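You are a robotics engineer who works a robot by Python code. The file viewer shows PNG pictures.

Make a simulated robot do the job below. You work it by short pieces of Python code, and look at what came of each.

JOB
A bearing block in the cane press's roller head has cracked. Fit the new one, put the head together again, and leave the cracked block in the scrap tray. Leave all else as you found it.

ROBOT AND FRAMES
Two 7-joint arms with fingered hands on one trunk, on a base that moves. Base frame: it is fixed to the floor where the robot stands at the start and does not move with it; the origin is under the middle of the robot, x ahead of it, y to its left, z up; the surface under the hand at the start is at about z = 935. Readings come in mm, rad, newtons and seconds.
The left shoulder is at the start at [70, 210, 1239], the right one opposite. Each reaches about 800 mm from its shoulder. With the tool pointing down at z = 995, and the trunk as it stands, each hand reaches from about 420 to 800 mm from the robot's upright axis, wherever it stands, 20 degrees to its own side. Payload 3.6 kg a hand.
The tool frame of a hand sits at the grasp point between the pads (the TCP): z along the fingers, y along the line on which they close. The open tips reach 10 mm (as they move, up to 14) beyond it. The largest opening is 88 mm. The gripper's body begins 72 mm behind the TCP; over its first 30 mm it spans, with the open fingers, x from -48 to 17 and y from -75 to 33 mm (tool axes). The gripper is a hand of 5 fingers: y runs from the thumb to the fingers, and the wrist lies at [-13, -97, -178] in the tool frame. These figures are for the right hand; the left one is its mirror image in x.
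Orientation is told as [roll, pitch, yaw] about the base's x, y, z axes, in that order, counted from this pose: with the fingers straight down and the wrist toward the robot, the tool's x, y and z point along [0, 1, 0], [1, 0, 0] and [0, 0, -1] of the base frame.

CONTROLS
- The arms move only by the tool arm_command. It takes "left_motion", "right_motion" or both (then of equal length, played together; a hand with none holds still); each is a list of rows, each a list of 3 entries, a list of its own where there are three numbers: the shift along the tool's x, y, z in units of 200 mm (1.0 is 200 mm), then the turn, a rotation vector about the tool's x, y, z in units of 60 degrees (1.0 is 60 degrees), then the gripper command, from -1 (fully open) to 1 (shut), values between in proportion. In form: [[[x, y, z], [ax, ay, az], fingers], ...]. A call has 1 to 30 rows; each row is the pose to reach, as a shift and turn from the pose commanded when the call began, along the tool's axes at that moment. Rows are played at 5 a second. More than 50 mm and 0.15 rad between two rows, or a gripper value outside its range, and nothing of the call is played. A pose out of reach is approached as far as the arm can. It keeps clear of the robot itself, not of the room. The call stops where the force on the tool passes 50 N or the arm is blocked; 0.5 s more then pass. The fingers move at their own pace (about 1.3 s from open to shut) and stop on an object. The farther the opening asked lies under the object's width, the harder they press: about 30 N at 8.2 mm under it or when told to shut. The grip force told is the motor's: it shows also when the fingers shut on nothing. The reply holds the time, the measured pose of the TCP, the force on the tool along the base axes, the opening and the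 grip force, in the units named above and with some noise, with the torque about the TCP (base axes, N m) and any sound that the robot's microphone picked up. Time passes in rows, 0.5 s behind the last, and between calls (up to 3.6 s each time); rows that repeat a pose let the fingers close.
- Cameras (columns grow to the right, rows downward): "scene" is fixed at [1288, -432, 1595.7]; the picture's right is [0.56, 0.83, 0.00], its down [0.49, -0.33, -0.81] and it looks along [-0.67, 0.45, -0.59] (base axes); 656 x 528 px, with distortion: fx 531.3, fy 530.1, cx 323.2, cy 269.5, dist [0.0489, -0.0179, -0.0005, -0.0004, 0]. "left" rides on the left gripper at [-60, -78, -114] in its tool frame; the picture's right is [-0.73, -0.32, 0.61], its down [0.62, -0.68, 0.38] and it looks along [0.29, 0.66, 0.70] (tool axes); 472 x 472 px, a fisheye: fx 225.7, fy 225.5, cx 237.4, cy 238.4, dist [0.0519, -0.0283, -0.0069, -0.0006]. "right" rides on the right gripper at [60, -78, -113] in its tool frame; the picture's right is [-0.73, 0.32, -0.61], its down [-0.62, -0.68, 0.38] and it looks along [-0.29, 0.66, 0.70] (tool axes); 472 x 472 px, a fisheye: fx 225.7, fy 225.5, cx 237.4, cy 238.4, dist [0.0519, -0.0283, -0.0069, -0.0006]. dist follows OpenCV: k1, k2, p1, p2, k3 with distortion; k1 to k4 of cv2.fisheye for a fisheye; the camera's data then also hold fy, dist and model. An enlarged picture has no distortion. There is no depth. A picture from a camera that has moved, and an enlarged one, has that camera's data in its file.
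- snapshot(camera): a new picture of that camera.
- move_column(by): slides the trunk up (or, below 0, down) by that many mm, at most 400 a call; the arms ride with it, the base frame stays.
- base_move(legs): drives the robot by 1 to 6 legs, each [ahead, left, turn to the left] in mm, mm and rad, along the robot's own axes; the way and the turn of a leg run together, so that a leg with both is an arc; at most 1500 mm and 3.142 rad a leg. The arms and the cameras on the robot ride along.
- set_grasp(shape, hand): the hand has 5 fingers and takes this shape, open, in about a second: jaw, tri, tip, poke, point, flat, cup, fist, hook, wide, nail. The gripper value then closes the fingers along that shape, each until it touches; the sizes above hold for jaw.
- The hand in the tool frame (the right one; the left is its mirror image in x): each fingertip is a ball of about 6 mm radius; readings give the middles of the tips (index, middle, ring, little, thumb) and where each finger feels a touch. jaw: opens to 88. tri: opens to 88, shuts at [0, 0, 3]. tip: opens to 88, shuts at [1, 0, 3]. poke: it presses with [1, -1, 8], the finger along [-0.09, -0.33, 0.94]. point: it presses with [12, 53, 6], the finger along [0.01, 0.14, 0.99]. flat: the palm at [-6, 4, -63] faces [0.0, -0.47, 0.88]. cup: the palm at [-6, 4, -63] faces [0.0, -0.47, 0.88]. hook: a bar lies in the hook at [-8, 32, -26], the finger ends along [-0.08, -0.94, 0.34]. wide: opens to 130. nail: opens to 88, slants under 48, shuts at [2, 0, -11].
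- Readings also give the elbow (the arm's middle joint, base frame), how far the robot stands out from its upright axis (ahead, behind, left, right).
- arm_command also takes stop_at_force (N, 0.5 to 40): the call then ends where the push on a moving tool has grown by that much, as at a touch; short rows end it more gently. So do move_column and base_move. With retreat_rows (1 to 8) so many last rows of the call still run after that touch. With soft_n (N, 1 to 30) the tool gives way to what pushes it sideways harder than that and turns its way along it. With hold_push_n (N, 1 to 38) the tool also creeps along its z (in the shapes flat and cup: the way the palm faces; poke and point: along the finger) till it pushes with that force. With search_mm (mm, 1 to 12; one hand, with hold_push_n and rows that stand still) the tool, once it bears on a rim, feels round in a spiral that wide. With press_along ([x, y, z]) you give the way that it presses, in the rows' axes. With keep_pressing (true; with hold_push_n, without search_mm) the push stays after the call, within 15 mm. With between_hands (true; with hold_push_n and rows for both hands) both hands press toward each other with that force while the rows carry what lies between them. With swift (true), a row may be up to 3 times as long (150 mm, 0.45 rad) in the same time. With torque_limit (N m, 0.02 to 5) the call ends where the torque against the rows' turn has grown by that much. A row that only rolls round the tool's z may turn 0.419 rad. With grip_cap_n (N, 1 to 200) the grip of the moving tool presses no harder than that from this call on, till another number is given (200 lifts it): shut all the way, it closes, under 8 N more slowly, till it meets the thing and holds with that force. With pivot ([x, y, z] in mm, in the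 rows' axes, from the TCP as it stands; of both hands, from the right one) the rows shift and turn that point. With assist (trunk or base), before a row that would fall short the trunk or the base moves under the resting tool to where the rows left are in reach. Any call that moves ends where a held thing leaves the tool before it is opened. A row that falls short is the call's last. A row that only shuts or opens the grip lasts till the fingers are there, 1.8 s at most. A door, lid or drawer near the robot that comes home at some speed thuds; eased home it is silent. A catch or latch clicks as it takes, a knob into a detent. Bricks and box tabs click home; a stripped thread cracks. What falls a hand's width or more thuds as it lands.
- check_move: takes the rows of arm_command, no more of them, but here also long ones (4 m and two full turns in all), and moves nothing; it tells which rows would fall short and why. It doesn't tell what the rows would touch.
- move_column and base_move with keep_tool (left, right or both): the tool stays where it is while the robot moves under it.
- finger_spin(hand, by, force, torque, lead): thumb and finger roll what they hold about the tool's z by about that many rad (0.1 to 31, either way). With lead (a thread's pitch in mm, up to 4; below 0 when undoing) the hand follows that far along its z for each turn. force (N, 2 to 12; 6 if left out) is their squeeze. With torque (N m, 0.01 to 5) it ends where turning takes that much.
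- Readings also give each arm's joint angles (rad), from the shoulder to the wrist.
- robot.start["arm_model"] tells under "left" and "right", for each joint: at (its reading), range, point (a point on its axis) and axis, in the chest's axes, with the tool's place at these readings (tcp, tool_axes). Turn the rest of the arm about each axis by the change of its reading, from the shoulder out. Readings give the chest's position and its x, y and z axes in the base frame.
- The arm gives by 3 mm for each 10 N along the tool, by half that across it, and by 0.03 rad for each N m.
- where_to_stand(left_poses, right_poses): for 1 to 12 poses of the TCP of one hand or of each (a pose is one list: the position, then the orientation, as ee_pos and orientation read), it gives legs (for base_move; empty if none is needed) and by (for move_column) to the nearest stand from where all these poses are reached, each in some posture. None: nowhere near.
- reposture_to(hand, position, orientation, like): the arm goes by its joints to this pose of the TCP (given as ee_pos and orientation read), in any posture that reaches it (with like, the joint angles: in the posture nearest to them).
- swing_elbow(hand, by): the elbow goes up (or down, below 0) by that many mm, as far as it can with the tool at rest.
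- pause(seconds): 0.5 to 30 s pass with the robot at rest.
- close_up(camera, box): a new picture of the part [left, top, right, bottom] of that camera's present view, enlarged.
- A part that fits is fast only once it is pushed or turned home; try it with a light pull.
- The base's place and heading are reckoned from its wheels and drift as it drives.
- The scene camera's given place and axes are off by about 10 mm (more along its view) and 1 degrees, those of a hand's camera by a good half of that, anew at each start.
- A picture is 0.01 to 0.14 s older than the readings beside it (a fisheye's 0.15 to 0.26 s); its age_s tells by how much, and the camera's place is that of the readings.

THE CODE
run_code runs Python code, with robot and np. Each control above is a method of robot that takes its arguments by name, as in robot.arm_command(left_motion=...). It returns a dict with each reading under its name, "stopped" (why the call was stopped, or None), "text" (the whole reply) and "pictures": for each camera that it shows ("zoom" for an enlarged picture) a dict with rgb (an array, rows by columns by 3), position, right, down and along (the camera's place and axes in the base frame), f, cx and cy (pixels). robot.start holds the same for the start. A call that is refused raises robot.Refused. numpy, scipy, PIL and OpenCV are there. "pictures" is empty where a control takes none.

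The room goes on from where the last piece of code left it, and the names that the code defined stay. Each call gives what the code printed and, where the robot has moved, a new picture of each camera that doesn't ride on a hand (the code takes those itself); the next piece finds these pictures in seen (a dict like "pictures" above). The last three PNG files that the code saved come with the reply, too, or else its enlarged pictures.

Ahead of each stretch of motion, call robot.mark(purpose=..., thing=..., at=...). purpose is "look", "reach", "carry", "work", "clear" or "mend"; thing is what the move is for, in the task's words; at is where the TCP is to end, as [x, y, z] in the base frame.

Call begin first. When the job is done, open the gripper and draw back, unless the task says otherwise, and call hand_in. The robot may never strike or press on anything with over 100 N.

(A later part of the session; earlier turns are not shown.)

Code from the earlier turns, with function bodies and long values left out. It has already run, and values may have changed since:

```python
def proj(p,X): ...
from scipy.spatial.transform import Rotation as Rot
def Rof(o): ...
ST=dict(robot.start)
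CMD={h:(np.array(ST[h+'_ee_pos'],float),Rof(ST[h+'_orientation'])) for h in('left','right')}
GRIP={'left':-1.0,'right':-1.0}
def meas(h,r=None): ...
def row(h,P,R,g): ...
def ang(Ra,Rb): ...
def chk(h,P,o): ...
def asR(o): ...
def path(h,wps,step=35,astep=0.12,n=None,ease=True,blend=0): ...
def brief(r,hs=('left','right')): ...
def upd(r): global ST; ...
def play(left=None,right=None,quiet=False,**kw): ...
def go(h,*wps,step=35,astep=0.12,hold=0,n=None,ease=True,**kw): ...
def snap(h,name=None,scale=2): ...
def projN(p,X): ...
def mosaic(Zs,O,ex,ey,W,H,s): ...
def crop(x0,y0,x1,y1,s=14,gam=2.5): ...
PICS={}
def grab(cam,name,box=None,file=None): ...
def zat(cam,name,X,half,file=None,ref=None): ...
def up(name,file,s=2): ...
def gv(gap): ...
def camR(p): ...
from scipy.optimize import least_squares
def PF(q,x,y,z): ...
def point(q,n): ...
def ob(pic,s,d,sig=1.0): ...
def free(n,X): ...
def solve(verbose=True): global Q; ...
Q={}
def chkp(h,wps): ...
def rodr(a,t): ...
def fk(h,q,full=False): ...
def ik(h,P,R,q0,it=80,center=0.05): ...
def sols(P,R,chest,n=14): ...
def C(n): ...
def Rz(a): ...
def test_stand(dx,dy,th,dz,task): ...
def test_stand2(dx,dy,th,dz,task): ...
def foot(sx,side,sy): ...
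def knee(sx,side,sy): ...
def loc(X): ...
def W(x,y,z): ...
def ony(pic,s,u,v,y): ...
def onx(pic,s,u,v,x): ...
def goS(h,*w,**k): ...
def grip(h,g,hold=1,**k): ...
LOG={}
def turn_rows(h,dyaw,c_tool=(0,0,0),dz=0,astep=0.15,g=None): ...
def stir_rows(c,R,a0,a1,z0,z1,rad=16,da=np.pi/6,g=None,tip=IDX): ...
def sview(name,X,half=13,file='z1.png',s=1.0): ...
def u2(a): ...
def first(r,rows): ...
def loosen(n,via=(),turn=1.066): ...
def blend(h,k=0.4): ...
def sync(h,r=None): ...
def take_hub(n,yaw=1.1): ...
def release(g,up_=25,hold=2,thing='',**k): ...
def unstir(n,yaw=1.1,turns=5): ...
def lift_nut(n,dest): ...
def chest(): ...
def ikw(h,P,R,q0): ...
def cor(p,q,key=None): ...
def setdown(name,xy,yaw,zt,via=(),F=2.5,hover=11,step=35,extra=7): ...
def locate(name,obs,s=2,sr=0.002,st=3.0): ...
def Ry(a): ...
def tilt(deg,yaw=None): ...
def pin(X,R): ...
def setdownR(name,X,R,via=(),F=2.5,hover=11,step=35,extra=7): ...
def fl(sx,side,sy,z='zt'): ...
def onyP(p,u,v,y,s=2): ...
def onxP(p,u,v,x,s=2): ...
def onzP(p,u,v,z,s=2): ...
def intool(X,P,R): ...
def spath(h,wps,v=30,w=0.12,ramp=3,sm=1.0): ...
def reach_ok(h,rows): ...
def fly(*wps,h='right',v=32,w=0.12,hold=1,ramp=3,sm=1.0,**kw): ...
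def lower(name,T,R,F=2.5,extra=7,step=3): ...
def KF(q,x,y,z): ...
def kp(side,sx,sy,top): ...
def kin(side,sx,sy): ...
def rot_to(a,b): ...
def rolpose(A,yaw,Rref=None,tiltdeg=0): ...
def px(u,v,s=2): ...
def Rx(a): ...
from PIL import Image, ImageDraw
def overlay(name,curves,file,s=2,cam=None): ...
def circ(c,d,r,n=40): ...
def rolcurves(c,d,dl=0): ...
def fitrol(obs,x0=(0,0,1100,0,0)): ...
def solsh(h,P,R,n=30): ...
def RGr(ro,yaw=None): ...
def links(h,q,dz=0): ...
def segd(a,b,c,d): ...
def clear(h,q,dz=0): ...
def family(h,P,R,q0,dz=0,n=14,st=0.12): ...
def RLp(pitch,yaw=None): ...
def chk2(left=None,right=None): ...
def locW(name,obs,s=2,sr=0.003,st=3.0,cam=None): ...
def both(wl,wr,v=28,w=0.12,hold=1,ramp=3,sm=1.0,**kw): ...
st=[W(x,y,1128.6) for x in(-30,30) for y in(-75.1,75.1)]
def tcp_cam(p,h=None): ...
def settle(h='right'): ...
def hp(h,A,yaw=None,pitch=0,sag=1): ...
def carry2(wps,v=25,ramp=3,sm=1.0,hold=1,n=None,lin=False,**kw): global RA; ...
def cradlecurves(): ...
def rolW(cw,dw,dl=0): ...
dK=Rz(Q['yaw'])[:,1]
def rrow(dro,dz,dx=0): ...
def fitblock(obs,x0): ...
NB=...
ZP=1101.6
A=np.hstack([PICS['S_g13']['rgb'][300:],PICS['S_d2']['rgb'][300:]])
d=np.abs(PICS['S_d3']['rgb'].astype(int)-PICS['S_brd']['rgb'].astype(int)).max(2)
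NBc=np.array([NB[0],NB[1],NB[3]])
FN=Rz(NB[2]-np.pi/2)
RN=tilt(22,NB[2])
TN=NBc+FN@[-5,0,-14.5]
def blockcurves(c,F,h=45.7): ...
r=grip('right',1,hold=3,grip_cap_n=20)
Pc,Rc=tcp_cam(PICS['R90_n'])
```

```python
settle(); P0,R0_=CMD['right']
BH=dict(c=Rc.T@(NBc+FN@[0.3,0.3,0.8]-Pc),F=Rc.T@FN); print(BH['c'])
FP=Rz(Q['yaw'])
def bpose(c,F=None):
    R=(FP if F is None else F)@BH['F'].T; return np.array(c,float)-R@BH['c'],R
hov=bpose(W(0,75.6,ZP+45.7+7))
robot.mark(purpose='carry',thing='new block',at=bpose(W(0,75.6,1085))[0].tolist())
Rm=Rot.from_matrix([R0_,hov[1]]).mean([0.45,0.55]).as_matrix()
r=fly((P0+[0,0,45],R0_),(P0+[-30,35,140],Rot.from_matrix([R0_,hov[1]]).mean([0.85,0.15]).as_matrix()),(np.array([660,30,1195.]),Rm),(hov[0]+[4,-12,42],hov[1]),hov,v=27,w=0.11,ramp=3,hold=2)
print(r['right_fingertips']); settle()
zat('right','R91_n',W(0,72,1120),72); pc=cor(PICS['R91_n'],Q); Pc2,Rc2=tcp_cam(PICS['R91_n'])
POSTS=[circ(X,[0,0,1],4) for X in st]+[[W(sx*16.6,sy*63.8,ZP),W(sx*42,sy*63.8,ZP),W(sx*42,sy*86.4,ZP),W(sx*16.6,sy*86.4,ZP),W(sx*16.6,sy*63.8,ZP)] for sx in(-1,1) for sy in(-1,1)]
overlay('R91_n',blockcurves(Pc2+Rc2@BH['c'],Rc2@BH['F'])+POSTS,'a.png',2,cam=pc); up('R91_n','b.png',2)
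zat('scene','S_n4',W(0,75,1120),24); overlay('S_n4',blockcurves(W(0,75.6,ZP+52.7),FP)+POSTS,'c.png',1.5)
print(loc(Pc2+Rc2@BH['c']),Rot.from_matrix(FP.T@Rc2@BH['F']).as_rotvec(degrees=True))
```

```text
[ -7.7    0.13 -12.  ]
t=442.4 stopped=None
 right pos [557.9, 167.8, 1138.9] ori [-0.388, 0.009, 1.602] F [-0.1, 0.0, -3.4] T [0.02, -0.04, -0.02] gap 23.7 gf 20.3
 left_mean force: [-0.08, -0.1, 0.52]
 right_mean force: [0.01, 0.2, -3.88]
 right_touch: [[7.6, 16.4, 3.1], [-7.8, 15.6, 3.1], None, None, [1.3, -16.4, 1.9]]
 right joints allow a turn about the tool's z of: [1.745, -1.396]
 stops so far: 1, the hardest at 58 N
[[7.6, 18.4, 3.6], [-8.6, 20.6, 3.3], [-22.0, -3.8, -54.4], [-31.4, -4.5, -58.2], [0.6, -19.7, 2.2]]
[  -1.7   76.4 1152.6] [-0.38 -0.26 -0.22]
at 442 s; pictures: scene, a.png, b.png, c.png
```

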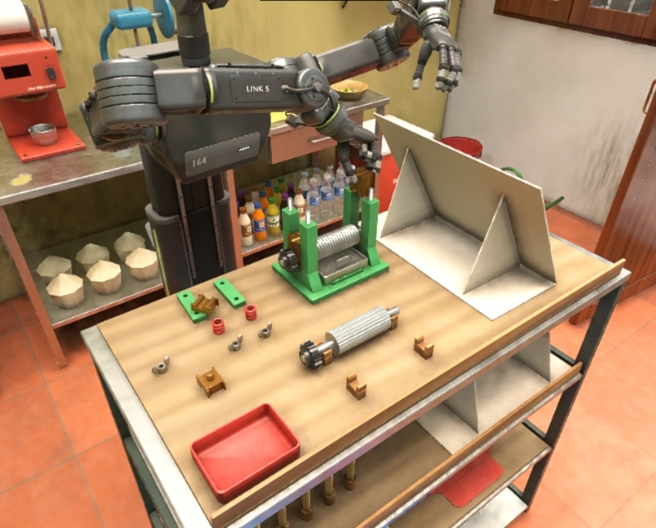

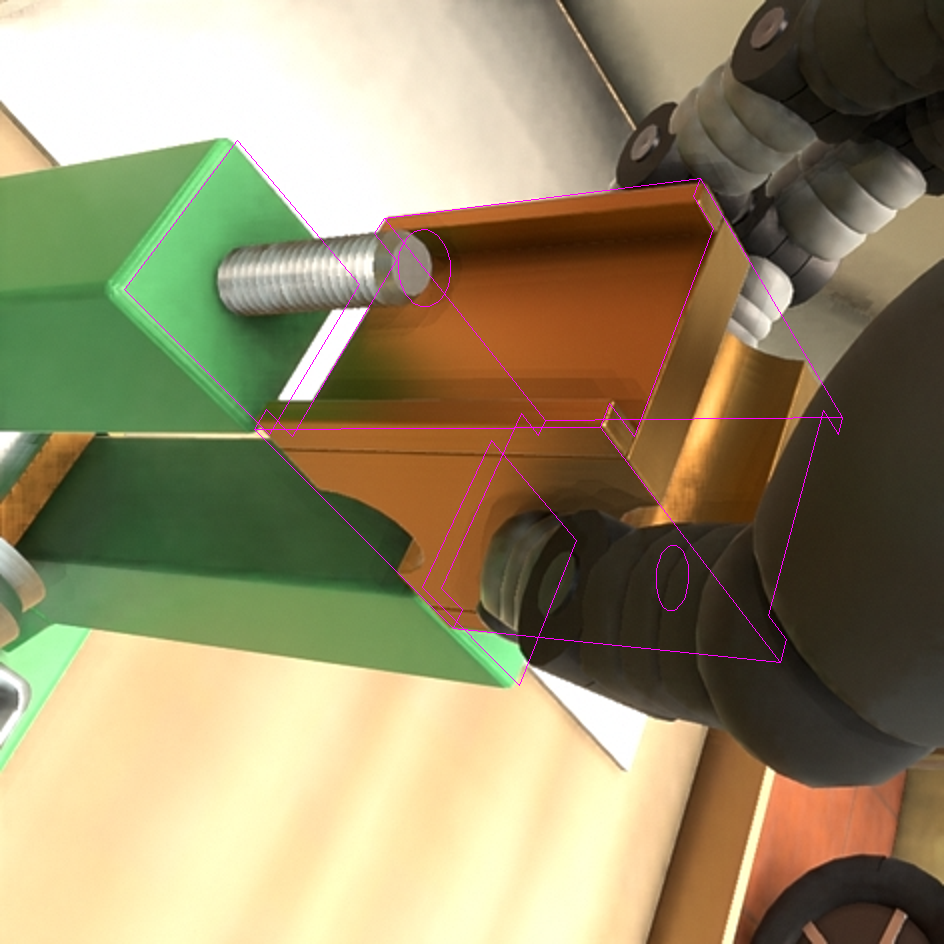

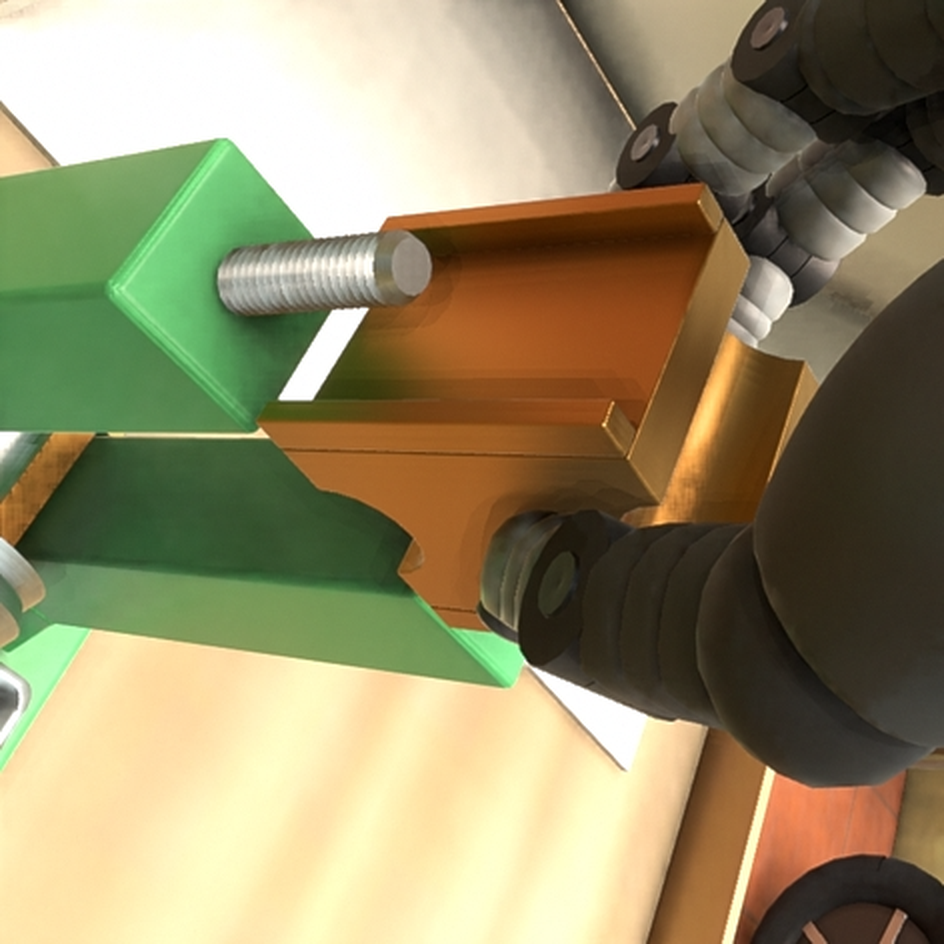

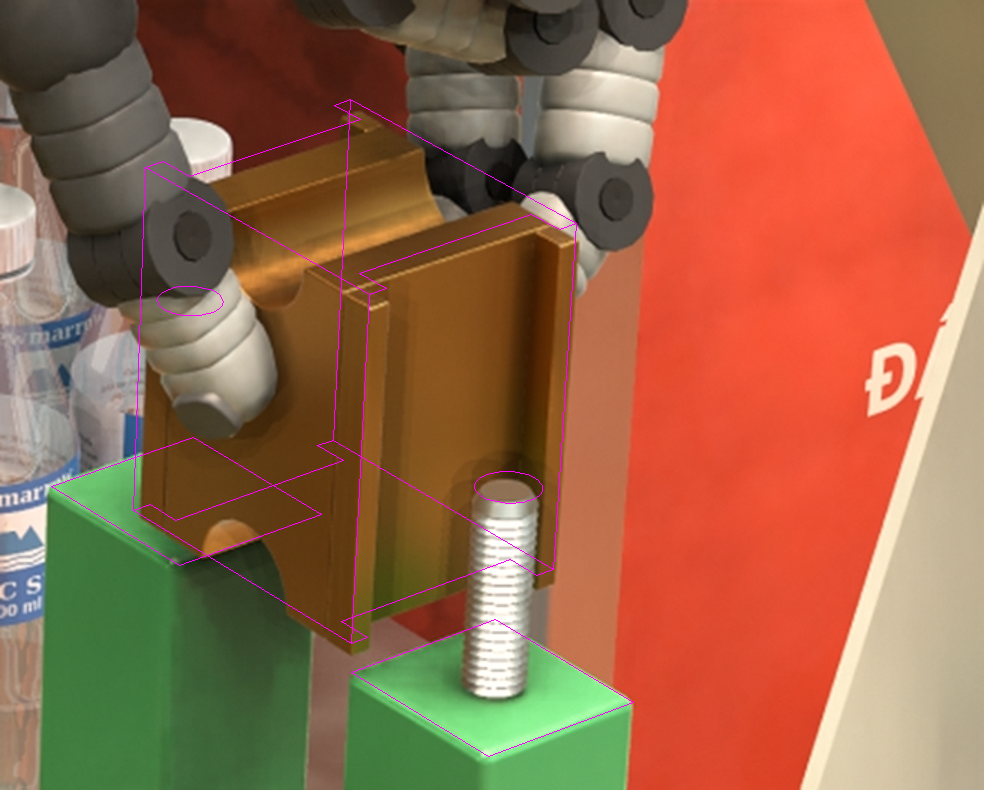

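```python
def relfit(views,c0,F0,rot=True):
    """views: (camera,scale,[(local post point,uv)],[(part point,uv)]); gives the part's pose in the world"""
    def unpack(x):
        c=c0+x[:3]; F=Rot.from_rotvec(x[3:6]*0.01).as_matrix()@F0; cams=[]
        for i,(p,s,_,_) in enumerate(views):
            y=x[6+6*i:12+6*i]; o=dict(p); A=Rot.from_rotvec(y[3:]*0.003).as_matrix(); o['position']=c0+A@(p['position']-c0)+y[:3]*2.5
            for k in('right','down','along'): o[k]=A@p[k]
            cams.append(o)
        return c,F,cams
    def f(x):
        c,F,cams=unpack(x); o=[]
        for cam,(p,s,A,B) in zip(cams,views):
            o+=[(proj(cam,W(*X))-px(*uv,s))*s/2 for X,uv in A]+[(proj(cam,c+F@np.array(X,float))-px(*uv,s))*s/2 for X,uv in B]
        return np.r_[np.concatenate(o),x[6:],x[3:6]*(0.2 if rot else 20),x[:3]*0.05]
    so=least_squares(f,np.zeros(6+6*len(views))); c,F,cams=unpack(so.x)
    print('part',(Rz(-Q['yaw'])@(c-[Q['cx'],Q['cy'],0])).round(2),'rot',Rot.from_matrix(FP.T@F).as_rotvec(degrees=True).round(2),'rms',np.sqrt(np.mean(so.fun[:-(6+6*len(views))]**2)).round(2),'cam shifts',[(so.x[6+6*i:9+6*i]*2.5).round(1) for i in range(len(views))])
    return c,F,cams
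zp=ZP-0.4; H=45.7
cB,FB,_=relfit([(pc,2,[((-42,63.8,zp),(108,292)),((-42,86.4,zp),(222,138)),((-16.6,63.8,zp),(252,432)),((42,63.8,zp),(510,688)),((-30,75.1,1128.6),(411,266))],
 [((-20.8,-15.8,-H),(258,424)),((-20.8,15.8,-H),(386,217)),((-20.8,15.8,0),(703,183)),((-20.8,-15.8,0),(603,423)),((20.8,-15.8,-H),(452,628)),((-15.85,-15.8,0),(628,458)),((-15.85,-15.8,-H),(284,451))]),
 (C('S_n4'),1.5,[((-42,63.8,zp),(48,490)),((-16.6,63.8,zp),(174,567)),((16.6,63.8,zp),(350,675)),((42,63.8,zp),(487,761)),((42,86.4,zp),(633,704)),((16.6,86.4,zp),(494,624)),((30,75.1,1128.6),(506,490))],
 [((20.8,-15.8,-H),(353,654)),((20.8,15.8,-H),(553,584)),((20.8,15.8,0),(575,241)),((20.8,-15.8,0),(372,307)),((-20.8,-15.8,-H),(139,519)),((-20.8,15.8,0),(354,113))])],W(0,75.6,1153),FP)
print('bottom',loc(cB+FB@[0,0,-H]))
```

```text
part [  -0.04   77.17 1152.57] rot [-0.18  0.27 -1.  ] rms 0.96 cam shifts [array([1.2, 0.7, 0.3]), array([ 1.7, -0.7,  1.2])]
bottom [  -0.3   77.  1106.9]
at 442 s; pictures: none, as the robot has not moved
```

```python
P0,R0_=CMD['right']; R1=Rz(np.radians(0.8))@R0_; P1=P0+FP@[0.3,-1.15,0]
rows=[(P1+[0,0,-z],R1,1) for z in (1,2.5,4.5,6.5,8.5,11,15,20,25,30,35,40,45,50,54,58,61,64,66,68,70)]
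r=play(right=rows,stop_at_force=4.5); print(r['right_fingertips'])
zat('right','R92_n',W(0,72,1080),75); up('R92_n','a.png',2)
zat('scene','S_n5',W(0,75,1085),32); up('S_n5','c.png',1.5)
zat('left','L15_p',W(0,80,1075),28); up('L15_p','b.png',2)
```

```text
t=447.1 stopped=None
 right pos [557.1, 167.6, 1070.5] ori [-0.388, 0.006, 1.62] F [0.5, -1.0, -3.6] T [0.02, 0.02, -0.03] gap 23.8 gf 19.8
 right_touch: [[7.9, 15.1, 2.3], [-7.6, 15.0, 2.0], None, None, [-1.1, -15.6, 2.1]]
 right joints allow a turn about the tool's z of: [1.745, -1.571]
 stops so far: 1, the hardest at 58 N
[[7.6, 18.4, 3.6], [-8.6, 20.6, 3.3], [-22.0, -3.8, -54.4], [-31.4, -4.5, -58.2], [-0.8, -20.3, 2.5]]
at 447 s; pictures: scene, a.png, c.png, b.png
```

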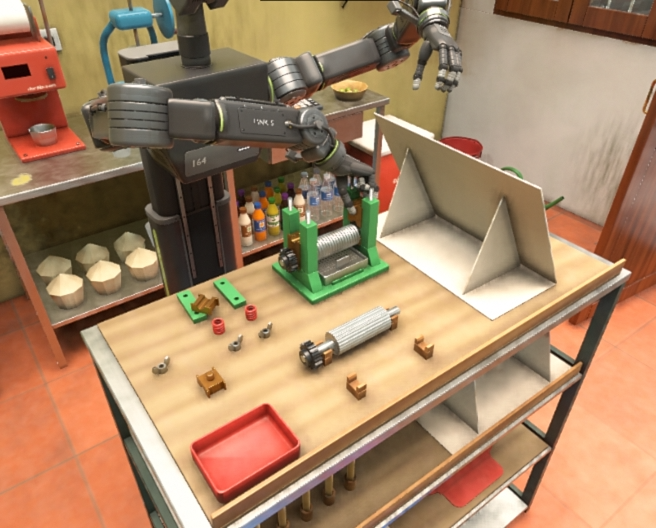

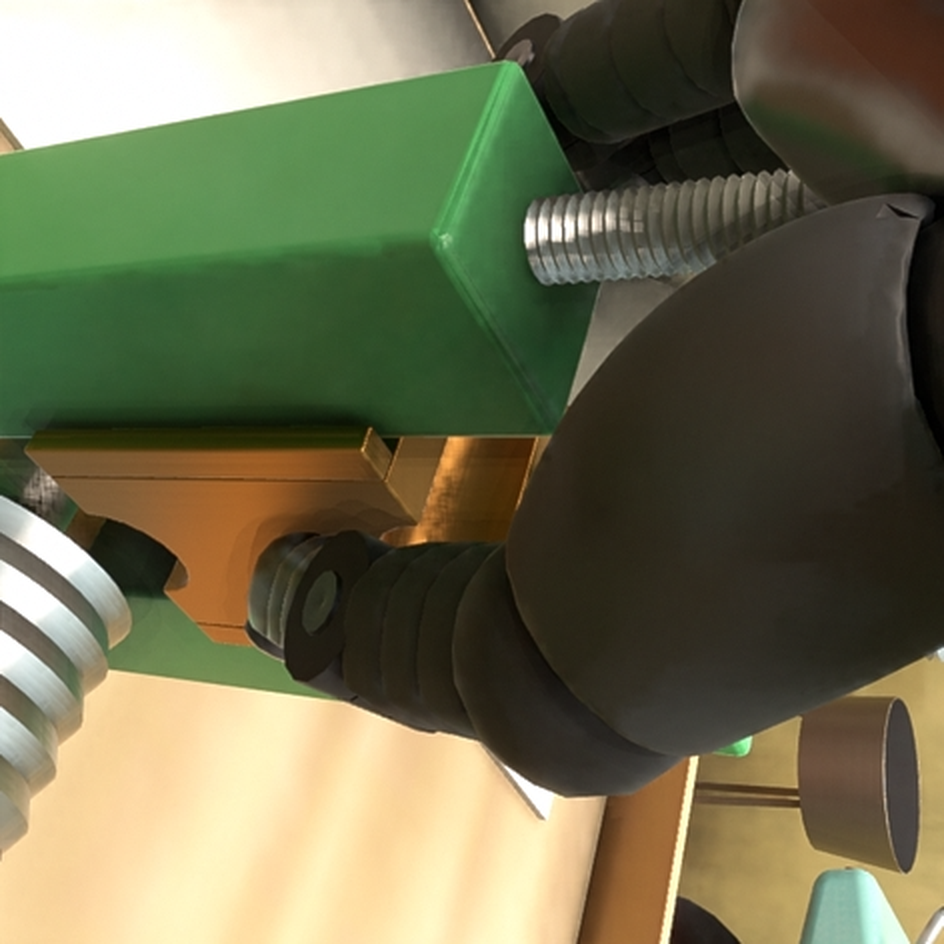

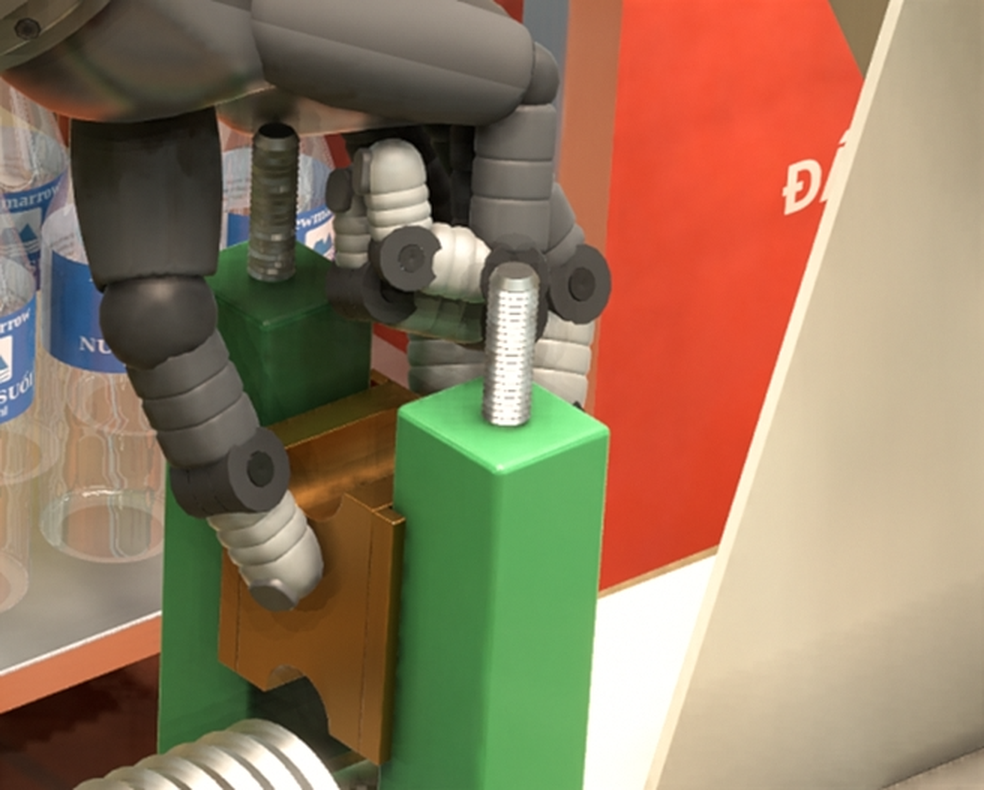

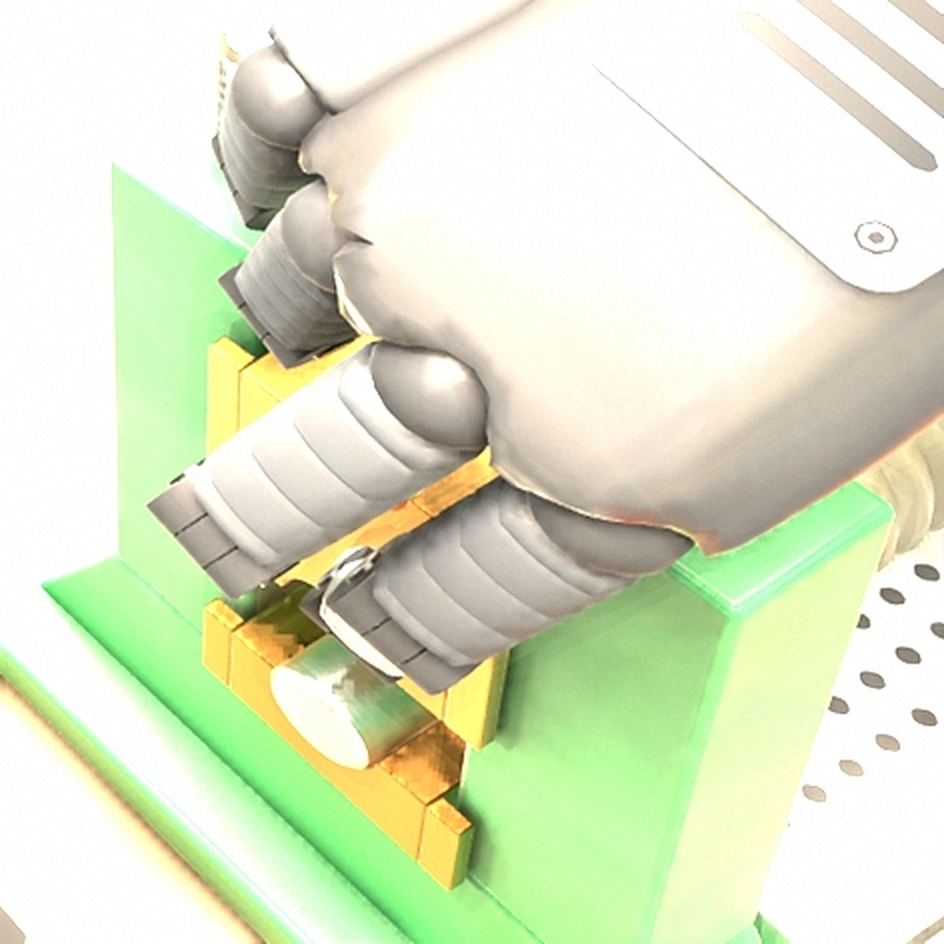

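```python
P0,R0_=CMD['right']
r=play(right=[(P0+[0,0,-z],R0_,1) for z in (2,4,6,8,10,12,14,16)],stop_at_force=3); print(r['right_fingertips'])
P0,R0_=CMD['right']; print(loc(P0))
if r['stopped']: P0=P0+[0,0,1.0]
robot.mark(purpose='clear',thing='new block',at=(P0+[0,0,80]).tolist())
r=play(right=[(P0,R0_,gv(g)) for g in (24,26,28,30,33,40,44)]); print(r['right_fingertips'],[l for l in r['text'].split('\n') if 'sound' in l])
zat('scene','S_n6',W(0,75,1060),32); up('S_n6','c.png',1.5)
zat('left','L16_p',W(0,80,1050),28); up('L16_p','b.png',2)
```

```text
t=448.7 stopped=stopped in row 6 (right hand): the force on the tool changed by as much as was asked; the commanded pose now lies on the row's line, as far along as the tool got
 right pos [558.1, 167.7, 1063.8] ori [-0.39, 0.006, 1.62] F [-1.0, 0.2, -2.9] T [-0.01, -0.06, -0.07] gap 23.9 gf 19.5
 right_touch: [[7.8, 15.0, 2.8], [-8.5, 14.6, 2.7], None, None, [0.4, -16.6, 2.5]]
 right joints allow a turn about the tool's z of: [1.745, -1.571]
 stops so far: 1, the hardest at 58 N
 stopped in row 6 (right hand): the force on the tool changed by as much as was asked; the commanded pose now lies on the row's line, as far along as the tool got
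[[7.6, 18.4, 3.6], [-8.6, 20.6, 3.3], [-22.0, -3.8, -54.4], [-31.4, -4.5, -58.2], [-0.3, -19.8, 2.3]]
[  -2.4   76.4 1064.6]
t=451.6 stopped=None
 right pos [557.5, 168.2, 1064.0] ori [-0.391, 0.006, 1.621] F [-1.0, 0.4, 1.1] T [-0.08, -0.01, -0.06] gap 43.5 gf 0.0
 left_mean force: [-0.04, 0.01, 0.2]
 right_mean force: [-0.8, 0.43, 0.56]
 right joints allow a turn about the tool's z of: [1.745, -1.571]
 stops so far: 1, the hardest at 58 N
[[7.9, 27.6, 2.9], [-6.5, 27.7, 3.3], [-21.3, -6.4, -47.0], [-30.9, -6.3, -52.6], [-1.1, -27.8, 2.7]] []
at 452 s; pictures: scene, c.png, b.png
```

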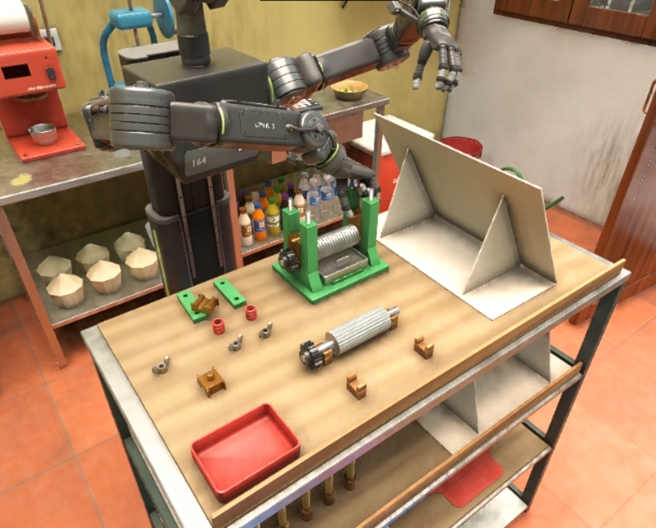

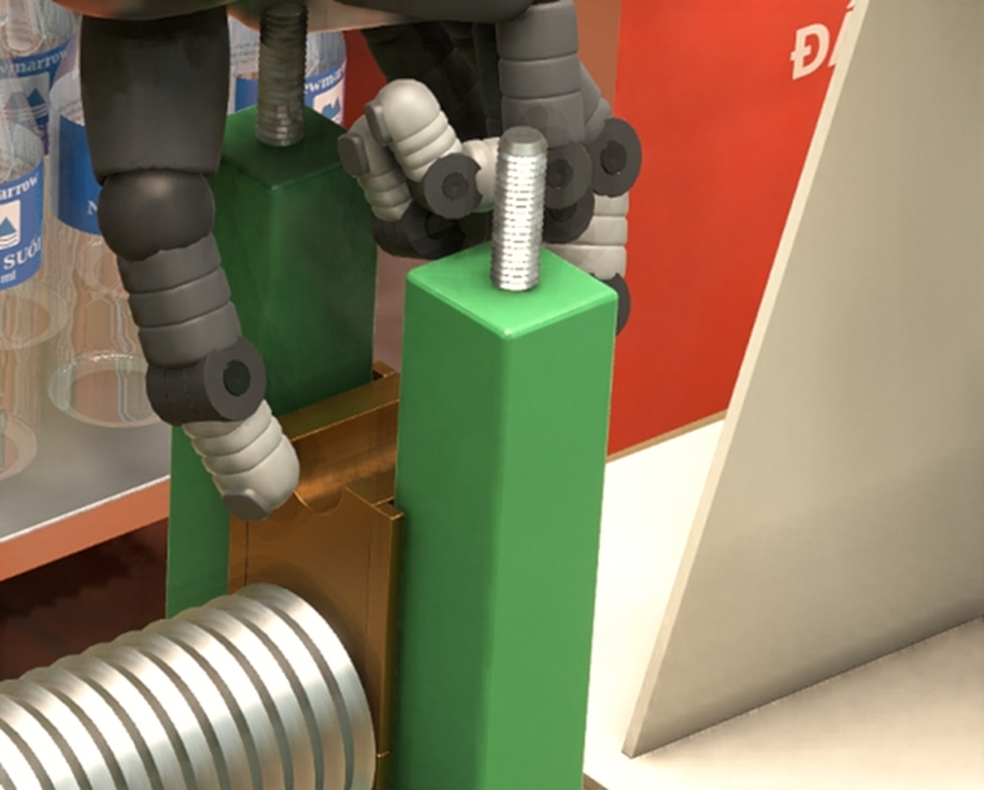

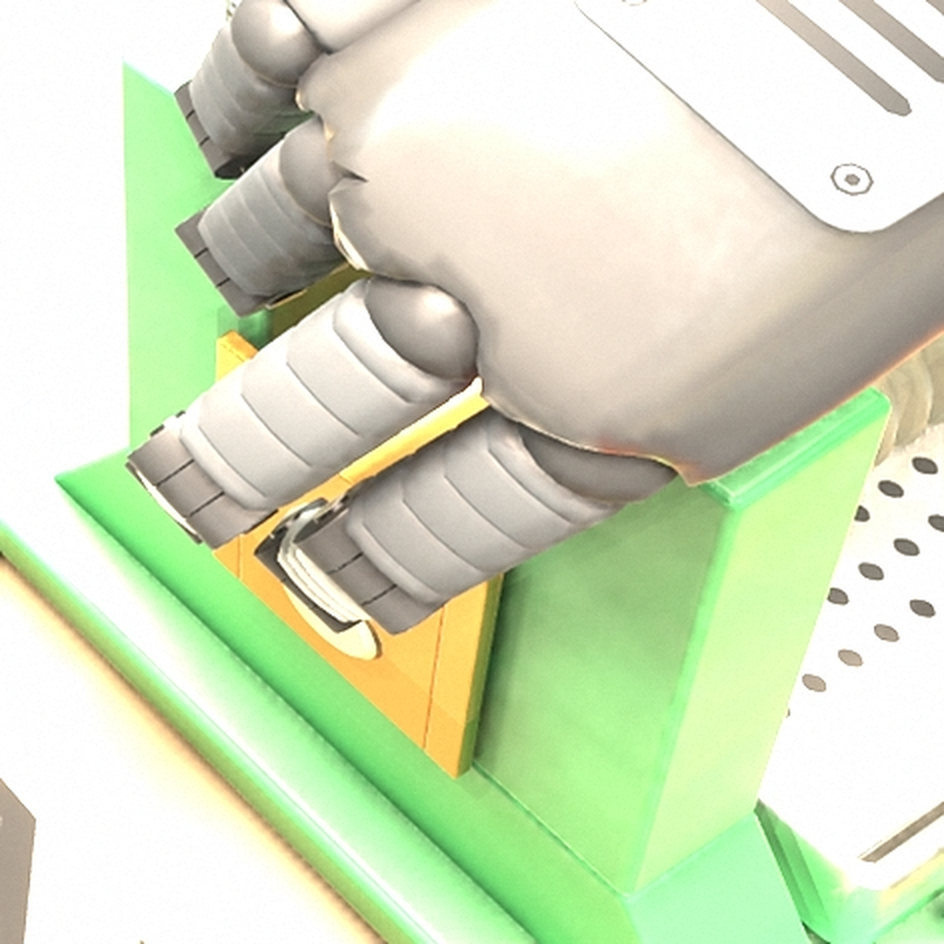

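```python
sync('right'); settle('right'); sync('left'); settle('left')
AK=KF(Q,0,2.3,969.8); FK6=Rz(Q['yaw'])@Ry(np.radians(6))
RRk=FK6@Rx(np.radians(29))@Rof([0,0,0]); RLk=FK6@Rof([0,0,0])
TRk=AK+FK6@[0,-101.8,-6.5]-RRk@[0,0,3]; TLk=AK+FK6@[0,9.5,-10.5]
P0,R0_=CMD['right']
rr=spath('right',[(P0+[0,0,50],R0_),(P0+[3,-5,105],R0_),(np.array([660,20,1190.]),Rof([0.0,0.05,0.9])),(TRk+[-15,-20,135],Rot.from_matrix([RRk,Rof([0,0,0.5])]).mean([0.8,0.2]).as_matrix()),(TRk+[0,-12,60],RRk)],v=32,w=0.13)
ll=spath('left',[(np.array([630,190,1285.]),Rof([-0.15,-0.15,0])),(np.array([730,45,1190.]),RLp(2)),(TLk+[0,0,105],RLk)],v=34)
ll=[(CMD['left'][0],CMD['left'][1],GRIP['left'])]*(len(rr)-len(ll)+3)+ll
t=chk2(ll,rr); print(len(ll),len(rr),t); assert 'every row' in t
print(min(np.linalg.norm(ll[i][0]-rr[min(i,len(rr)-1)][0]) for i in range(len(ll))))
robot.mark(purpose='reach',thing='upper roller',at=TLk.tolist())
r=play(left=ll,right=rr); assert not r['stopped']
r=upd(robot.set_grasp(shape='tip',hand='right')); GRIP['right']=-1
print(r['left_elbow'],r['left_joint angles'],r['chest position'],clear('left',r['left_joint angles']))
print(settle('left')-(TLk+[0,0,105]),settle('right')-(TRk+[0,-12,60]))
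zat('scene','S_n7',W(0,75,1045),32); up('S_n7','c.png',1.5)
zat('right','R93_g',AK+FK6@[0,-80,0],70); overlay('R93_g',rolW(AK,dK)+cradlecurves(),'b.png',2,cam=cor(PICS['R93_g'],Q))
```

```text
25 22 every row is in reach
130.52723907313217
t=457.9 stopped=None
 left pos [764.4, 20.5, 1064.5] ori [0.002, 0.104, 0.03] F [0.8, 0.8, -0.1] T [0.03, 0.01, -0.02] gap 62.1 gf 0.0
 right pos [768.2, -103.6, 1025.8] ori [0.511, 0.107, 0.037] F [-0.2, -0.5, 0.0] T [-0.01, 0.01, 0.03] gap 43.5 gf 0.0
 left joints allow a turn about the tool's z of: [1.047, -0.698]
 right joints allow a turn about the tool's z of: [1.396, -1.396]
 stops so far: 1, the hardest at 58 N
[462.3, 223.4, 1275.3] [1.819, 0.0, -1.89, 0.972, 1.508, -1.115, 0.976] [115.4, 4.9, 1208.4] (array([ 463.,  221., 1275.]), 88, 140)
[ 0.15 -1.83 -0.56] [-1.17  0.37 -0.1 ]
at 460 s; pictures: scene, c.png, b.png
```

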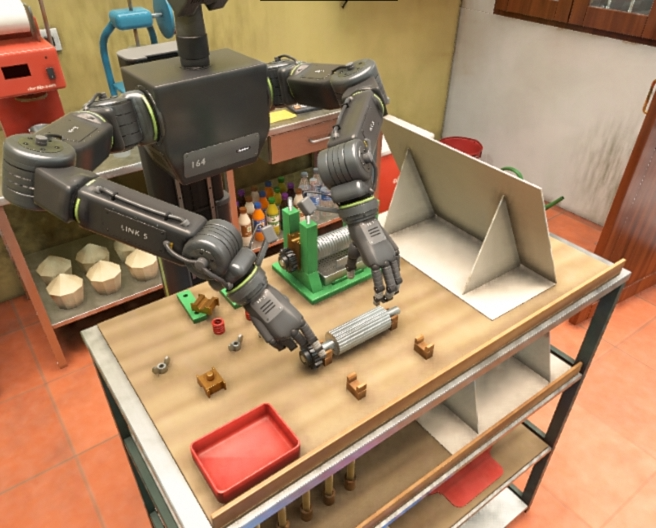

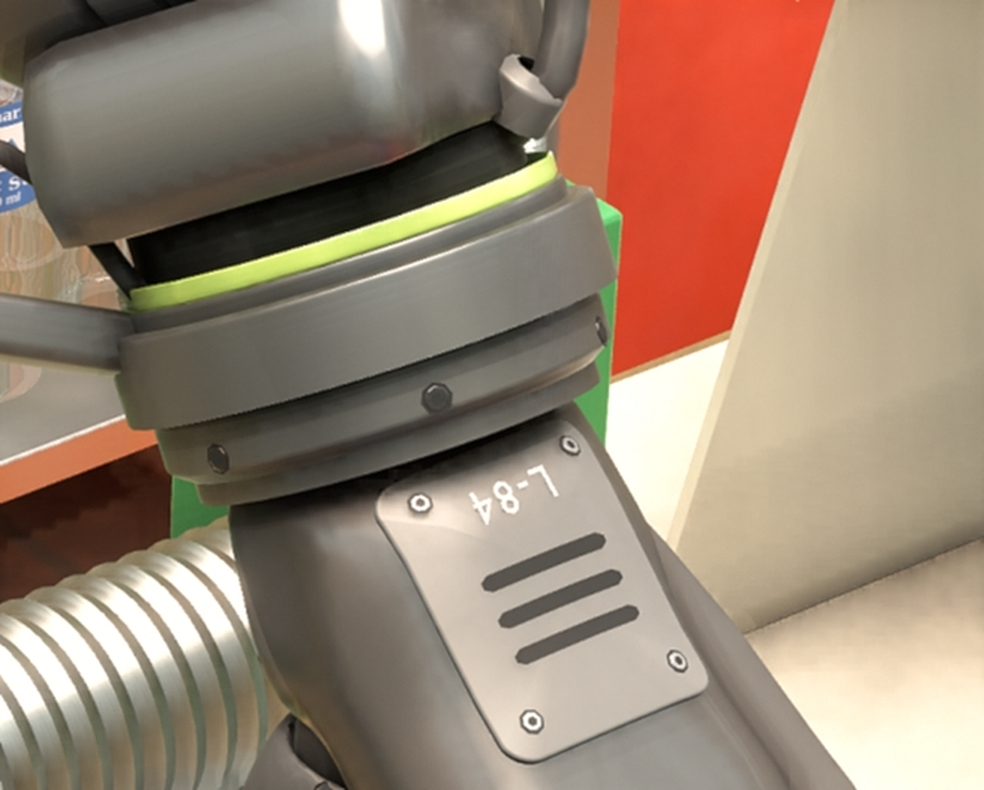

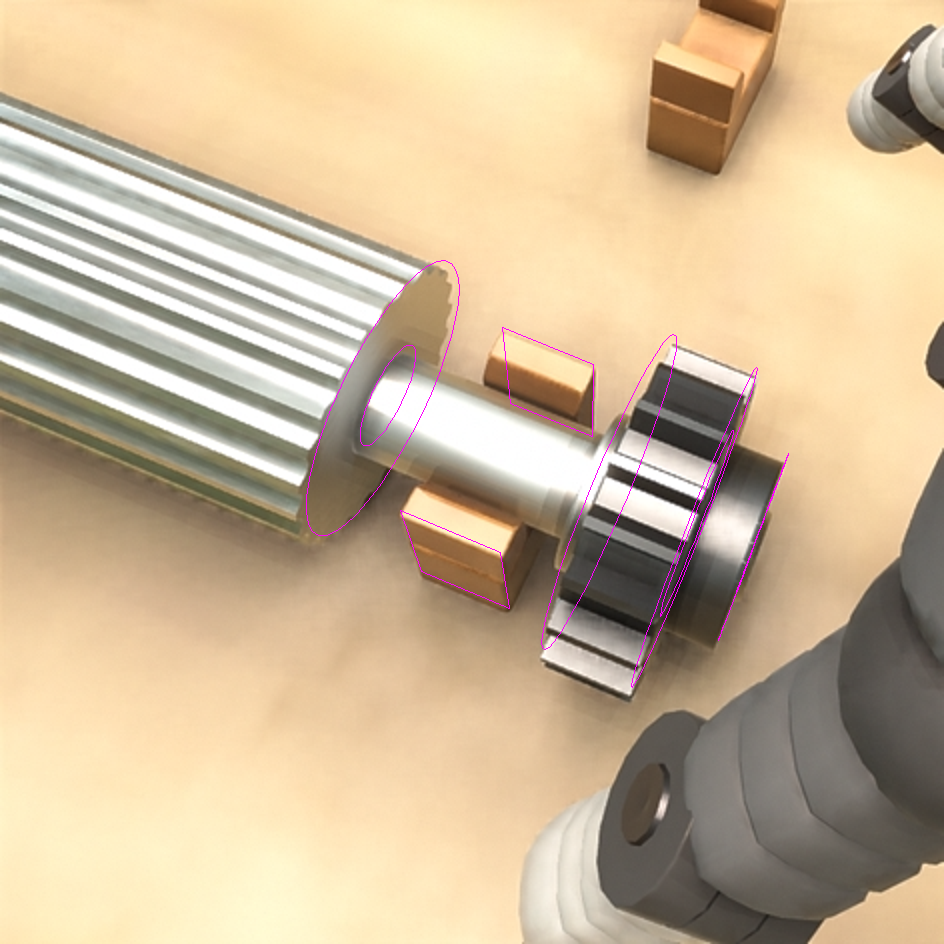

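```python
r=upd(robot.swing_elbow(hand='left',by=45)); print(r['left_elbow'],r['left_joint angles']); settle('left')
TRk2=TRk+[-0.7,0,-0.3]
r=both([(TLk+[0,0,32],RLk,gv(57))],[(TRk2+[0,-4,26],RRk,gv(62))],v=22,hold=0,ramp=2)
print(r['left_elbow'],r['chest position'],clear('left',r['left_joint angles']))
assert r['left_elbow'][2]>1238 and not r['stopped']
settle('left'); settle('right')
L=path('left',[(TLk,RLk,gv(56))],n=6,ease=False); R=path('right',[(TRk2,RRk,gv(60))],n=6,ease=False)
r=play(left=L,right=R,stop_at_force=5)
print(r['left_elbow'],r['chest position'],clear('left',r['left_joint angles']))
print(FK6.T@(settle('left')-AK),FK6.T@(settle('right')-AK),FK6.T@(TRk2-AK))
zat('right','R94_g',AK+FK6@[0,-90,0],75); overlay('R94_g',rolW(AK,dK)+cradlecurves(),'b.png',2,cam=cor(PICS['R94_g'],Q))
zat('scene','S_g20',KF(Q,0,-40,975),55); up('S_g20','a.png',1.5)
```

```text
[442.8, 190.7, 1320.6] [2.016, -0.119, -2.334, 0.97, 1.986, -0.878, 0.923]
t=465.0 stopped=None
 left pos [764.5, 19.4, 991.0] ori [-0.004, 0.11, 0.039] F [-0.3, -0.2, -0.3] T [0.02, 0.01, -0.01] gap 57.9 gf 0.0
 right pos [770.1, -96.5, 990.0] ori [0.511, 0.107, 0.037] F [0.1, -0.1, -0.4] T [0.01, 0.01, 0.02] gap 70.7 gf 0.0
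 left joints allow a turn about the tool's z of: [1.047, -0.698]
 right joints allow a turn about the tool's z of: [1.571, -1.396]
 stops so far: 1, the hardest at 58 N
[465.6, 210.0, 1259.5] [116.8, 5.5, 1211.9] (array([ 468.,  209., 1259.]), 88, 93)
t=467.1 stopped=None
 left pos [765.8, 22.1, 959.8] ori [0.001, 0.104, 0.035] F [-0.3, 0.6, -0.5] T [0.0, 0.0, -0.02] gap 57.2 gf 0.1
 right pos [770.0, -92.2, 965.0] ori [0.509, 0.104, 0.037] F [-1.7, 0.5, -0.3] T [0.01, 0.01, 0.02] gap 63.2 gf 19.4
 right_touch: [[2.1, 20.7, -9.2], None, None, None, [-0.1, -21.8, 2.1]]
 left joints allow a turn about the tool's z of: [1.047, -0.698]
 right joints allow a turn about the tool's z of: [1.571, -1.396]
 stops so far: 1, the hardest at 58 N
[470.4, 216.0, 1231.3] [116.0, 4.4, 1211.2] (array([ 470.,  214., 1230.]), 73, 76)
[ 1.57 12.01 -9.91] [   0.66 -103.8    -4.18] [  -0.66 -103.23   -4.25]
at 467 s; pictures: scene, b.png, a.png
```

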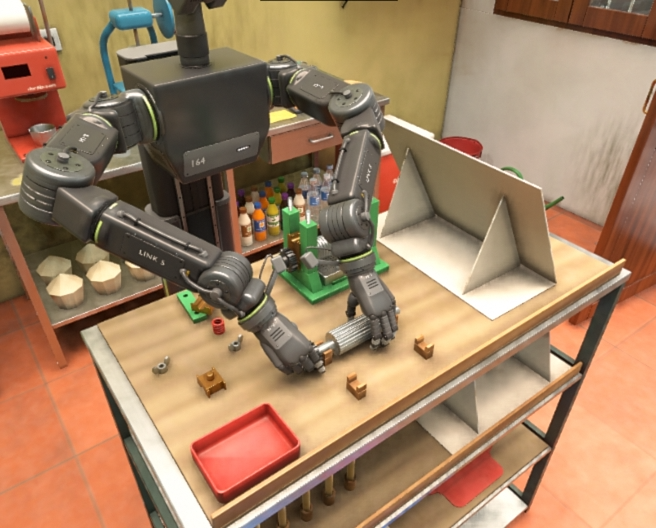

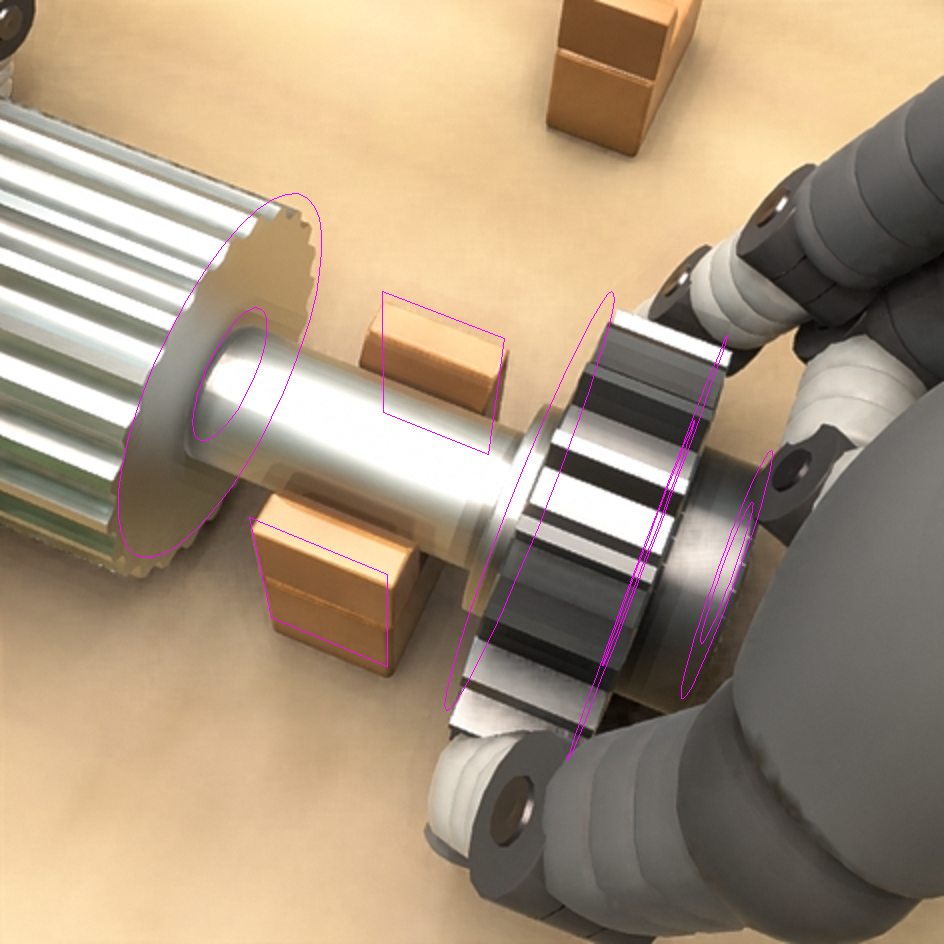

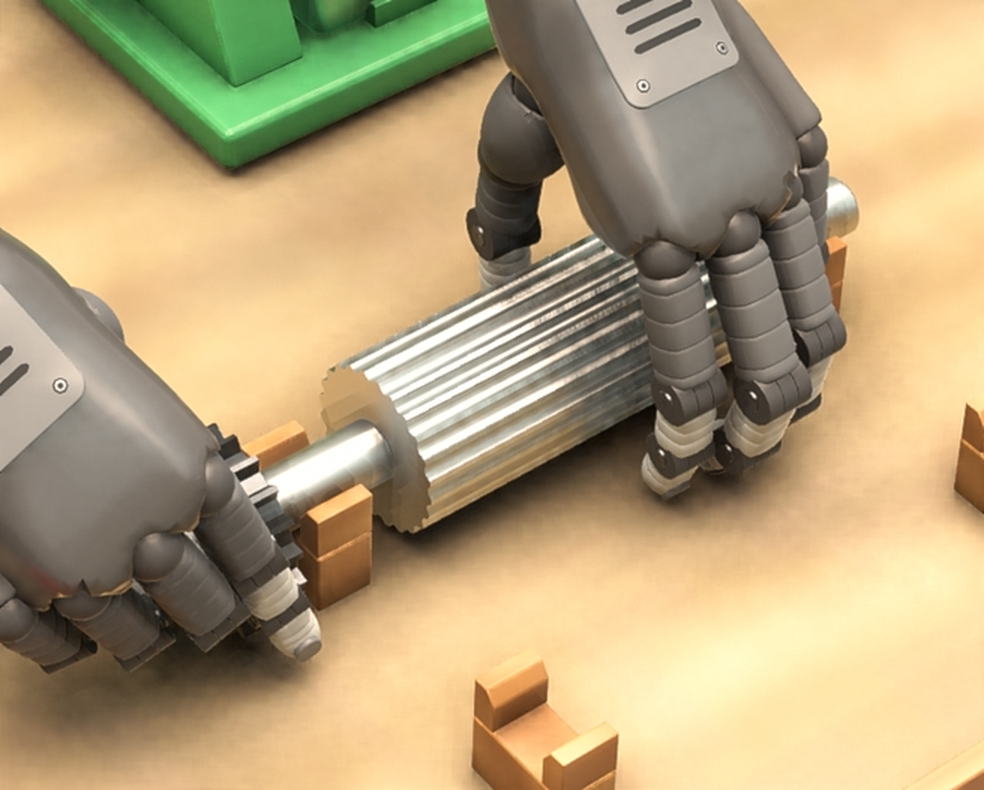

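```python
print(ST['right_fingertips'])
robot.mark(purpose='mend',thing='upper gear',at=TRk2.tolist())
P0,R0_=CMD['right']
r=play(right=[(P0+[-0.8,0.3,0],R0_,gv(74))]*3,grip_cap_n=10); print(r['right_fingertips'])
zat('scene','S_g21',KF(Q,0,-90,970),28); up('S_g21','a.png',1.5)
grab('right','R95_f'); up('R95_f','b.png',2)
```

```text
[[0.5, 27.9, 5.1], [-7.4, -3.2, -41.8], [-20.4, -6.0, -47.3], [-32.0, -6.6, -53.6], [-0.1, -26.4, 1.4]]
t=469.3 stopped=None
 right pos [767.9, -92.6, 965.5] ori [0.507, 0.104, 0.035] F [-0.1, -1.3, 0.7] T [0.02, 0.02, -0.01] gap 76.3 gf 0.0
 left_mean force: [-0.25, 0.31, -0.06]
 right_mean force: [-0.03, -0.49, 0.34]
 right_touch: [None, [-3.1, 2.0, -22.2], None, None, None]
 right joints allow a turn about the tool's z of: [1.571, -1.396]
 stops so far: 1, the hardest at 58 N
[[0.2, 42.9, 3.0], [-7.4, -2.8, -40.4], [-20.3, -6.5, -47.2], [-30.7, -7.8, -51.9], [0.0, -45.4, 2.0]]
at 469 s; pictures: scene, a.png, b.png
```

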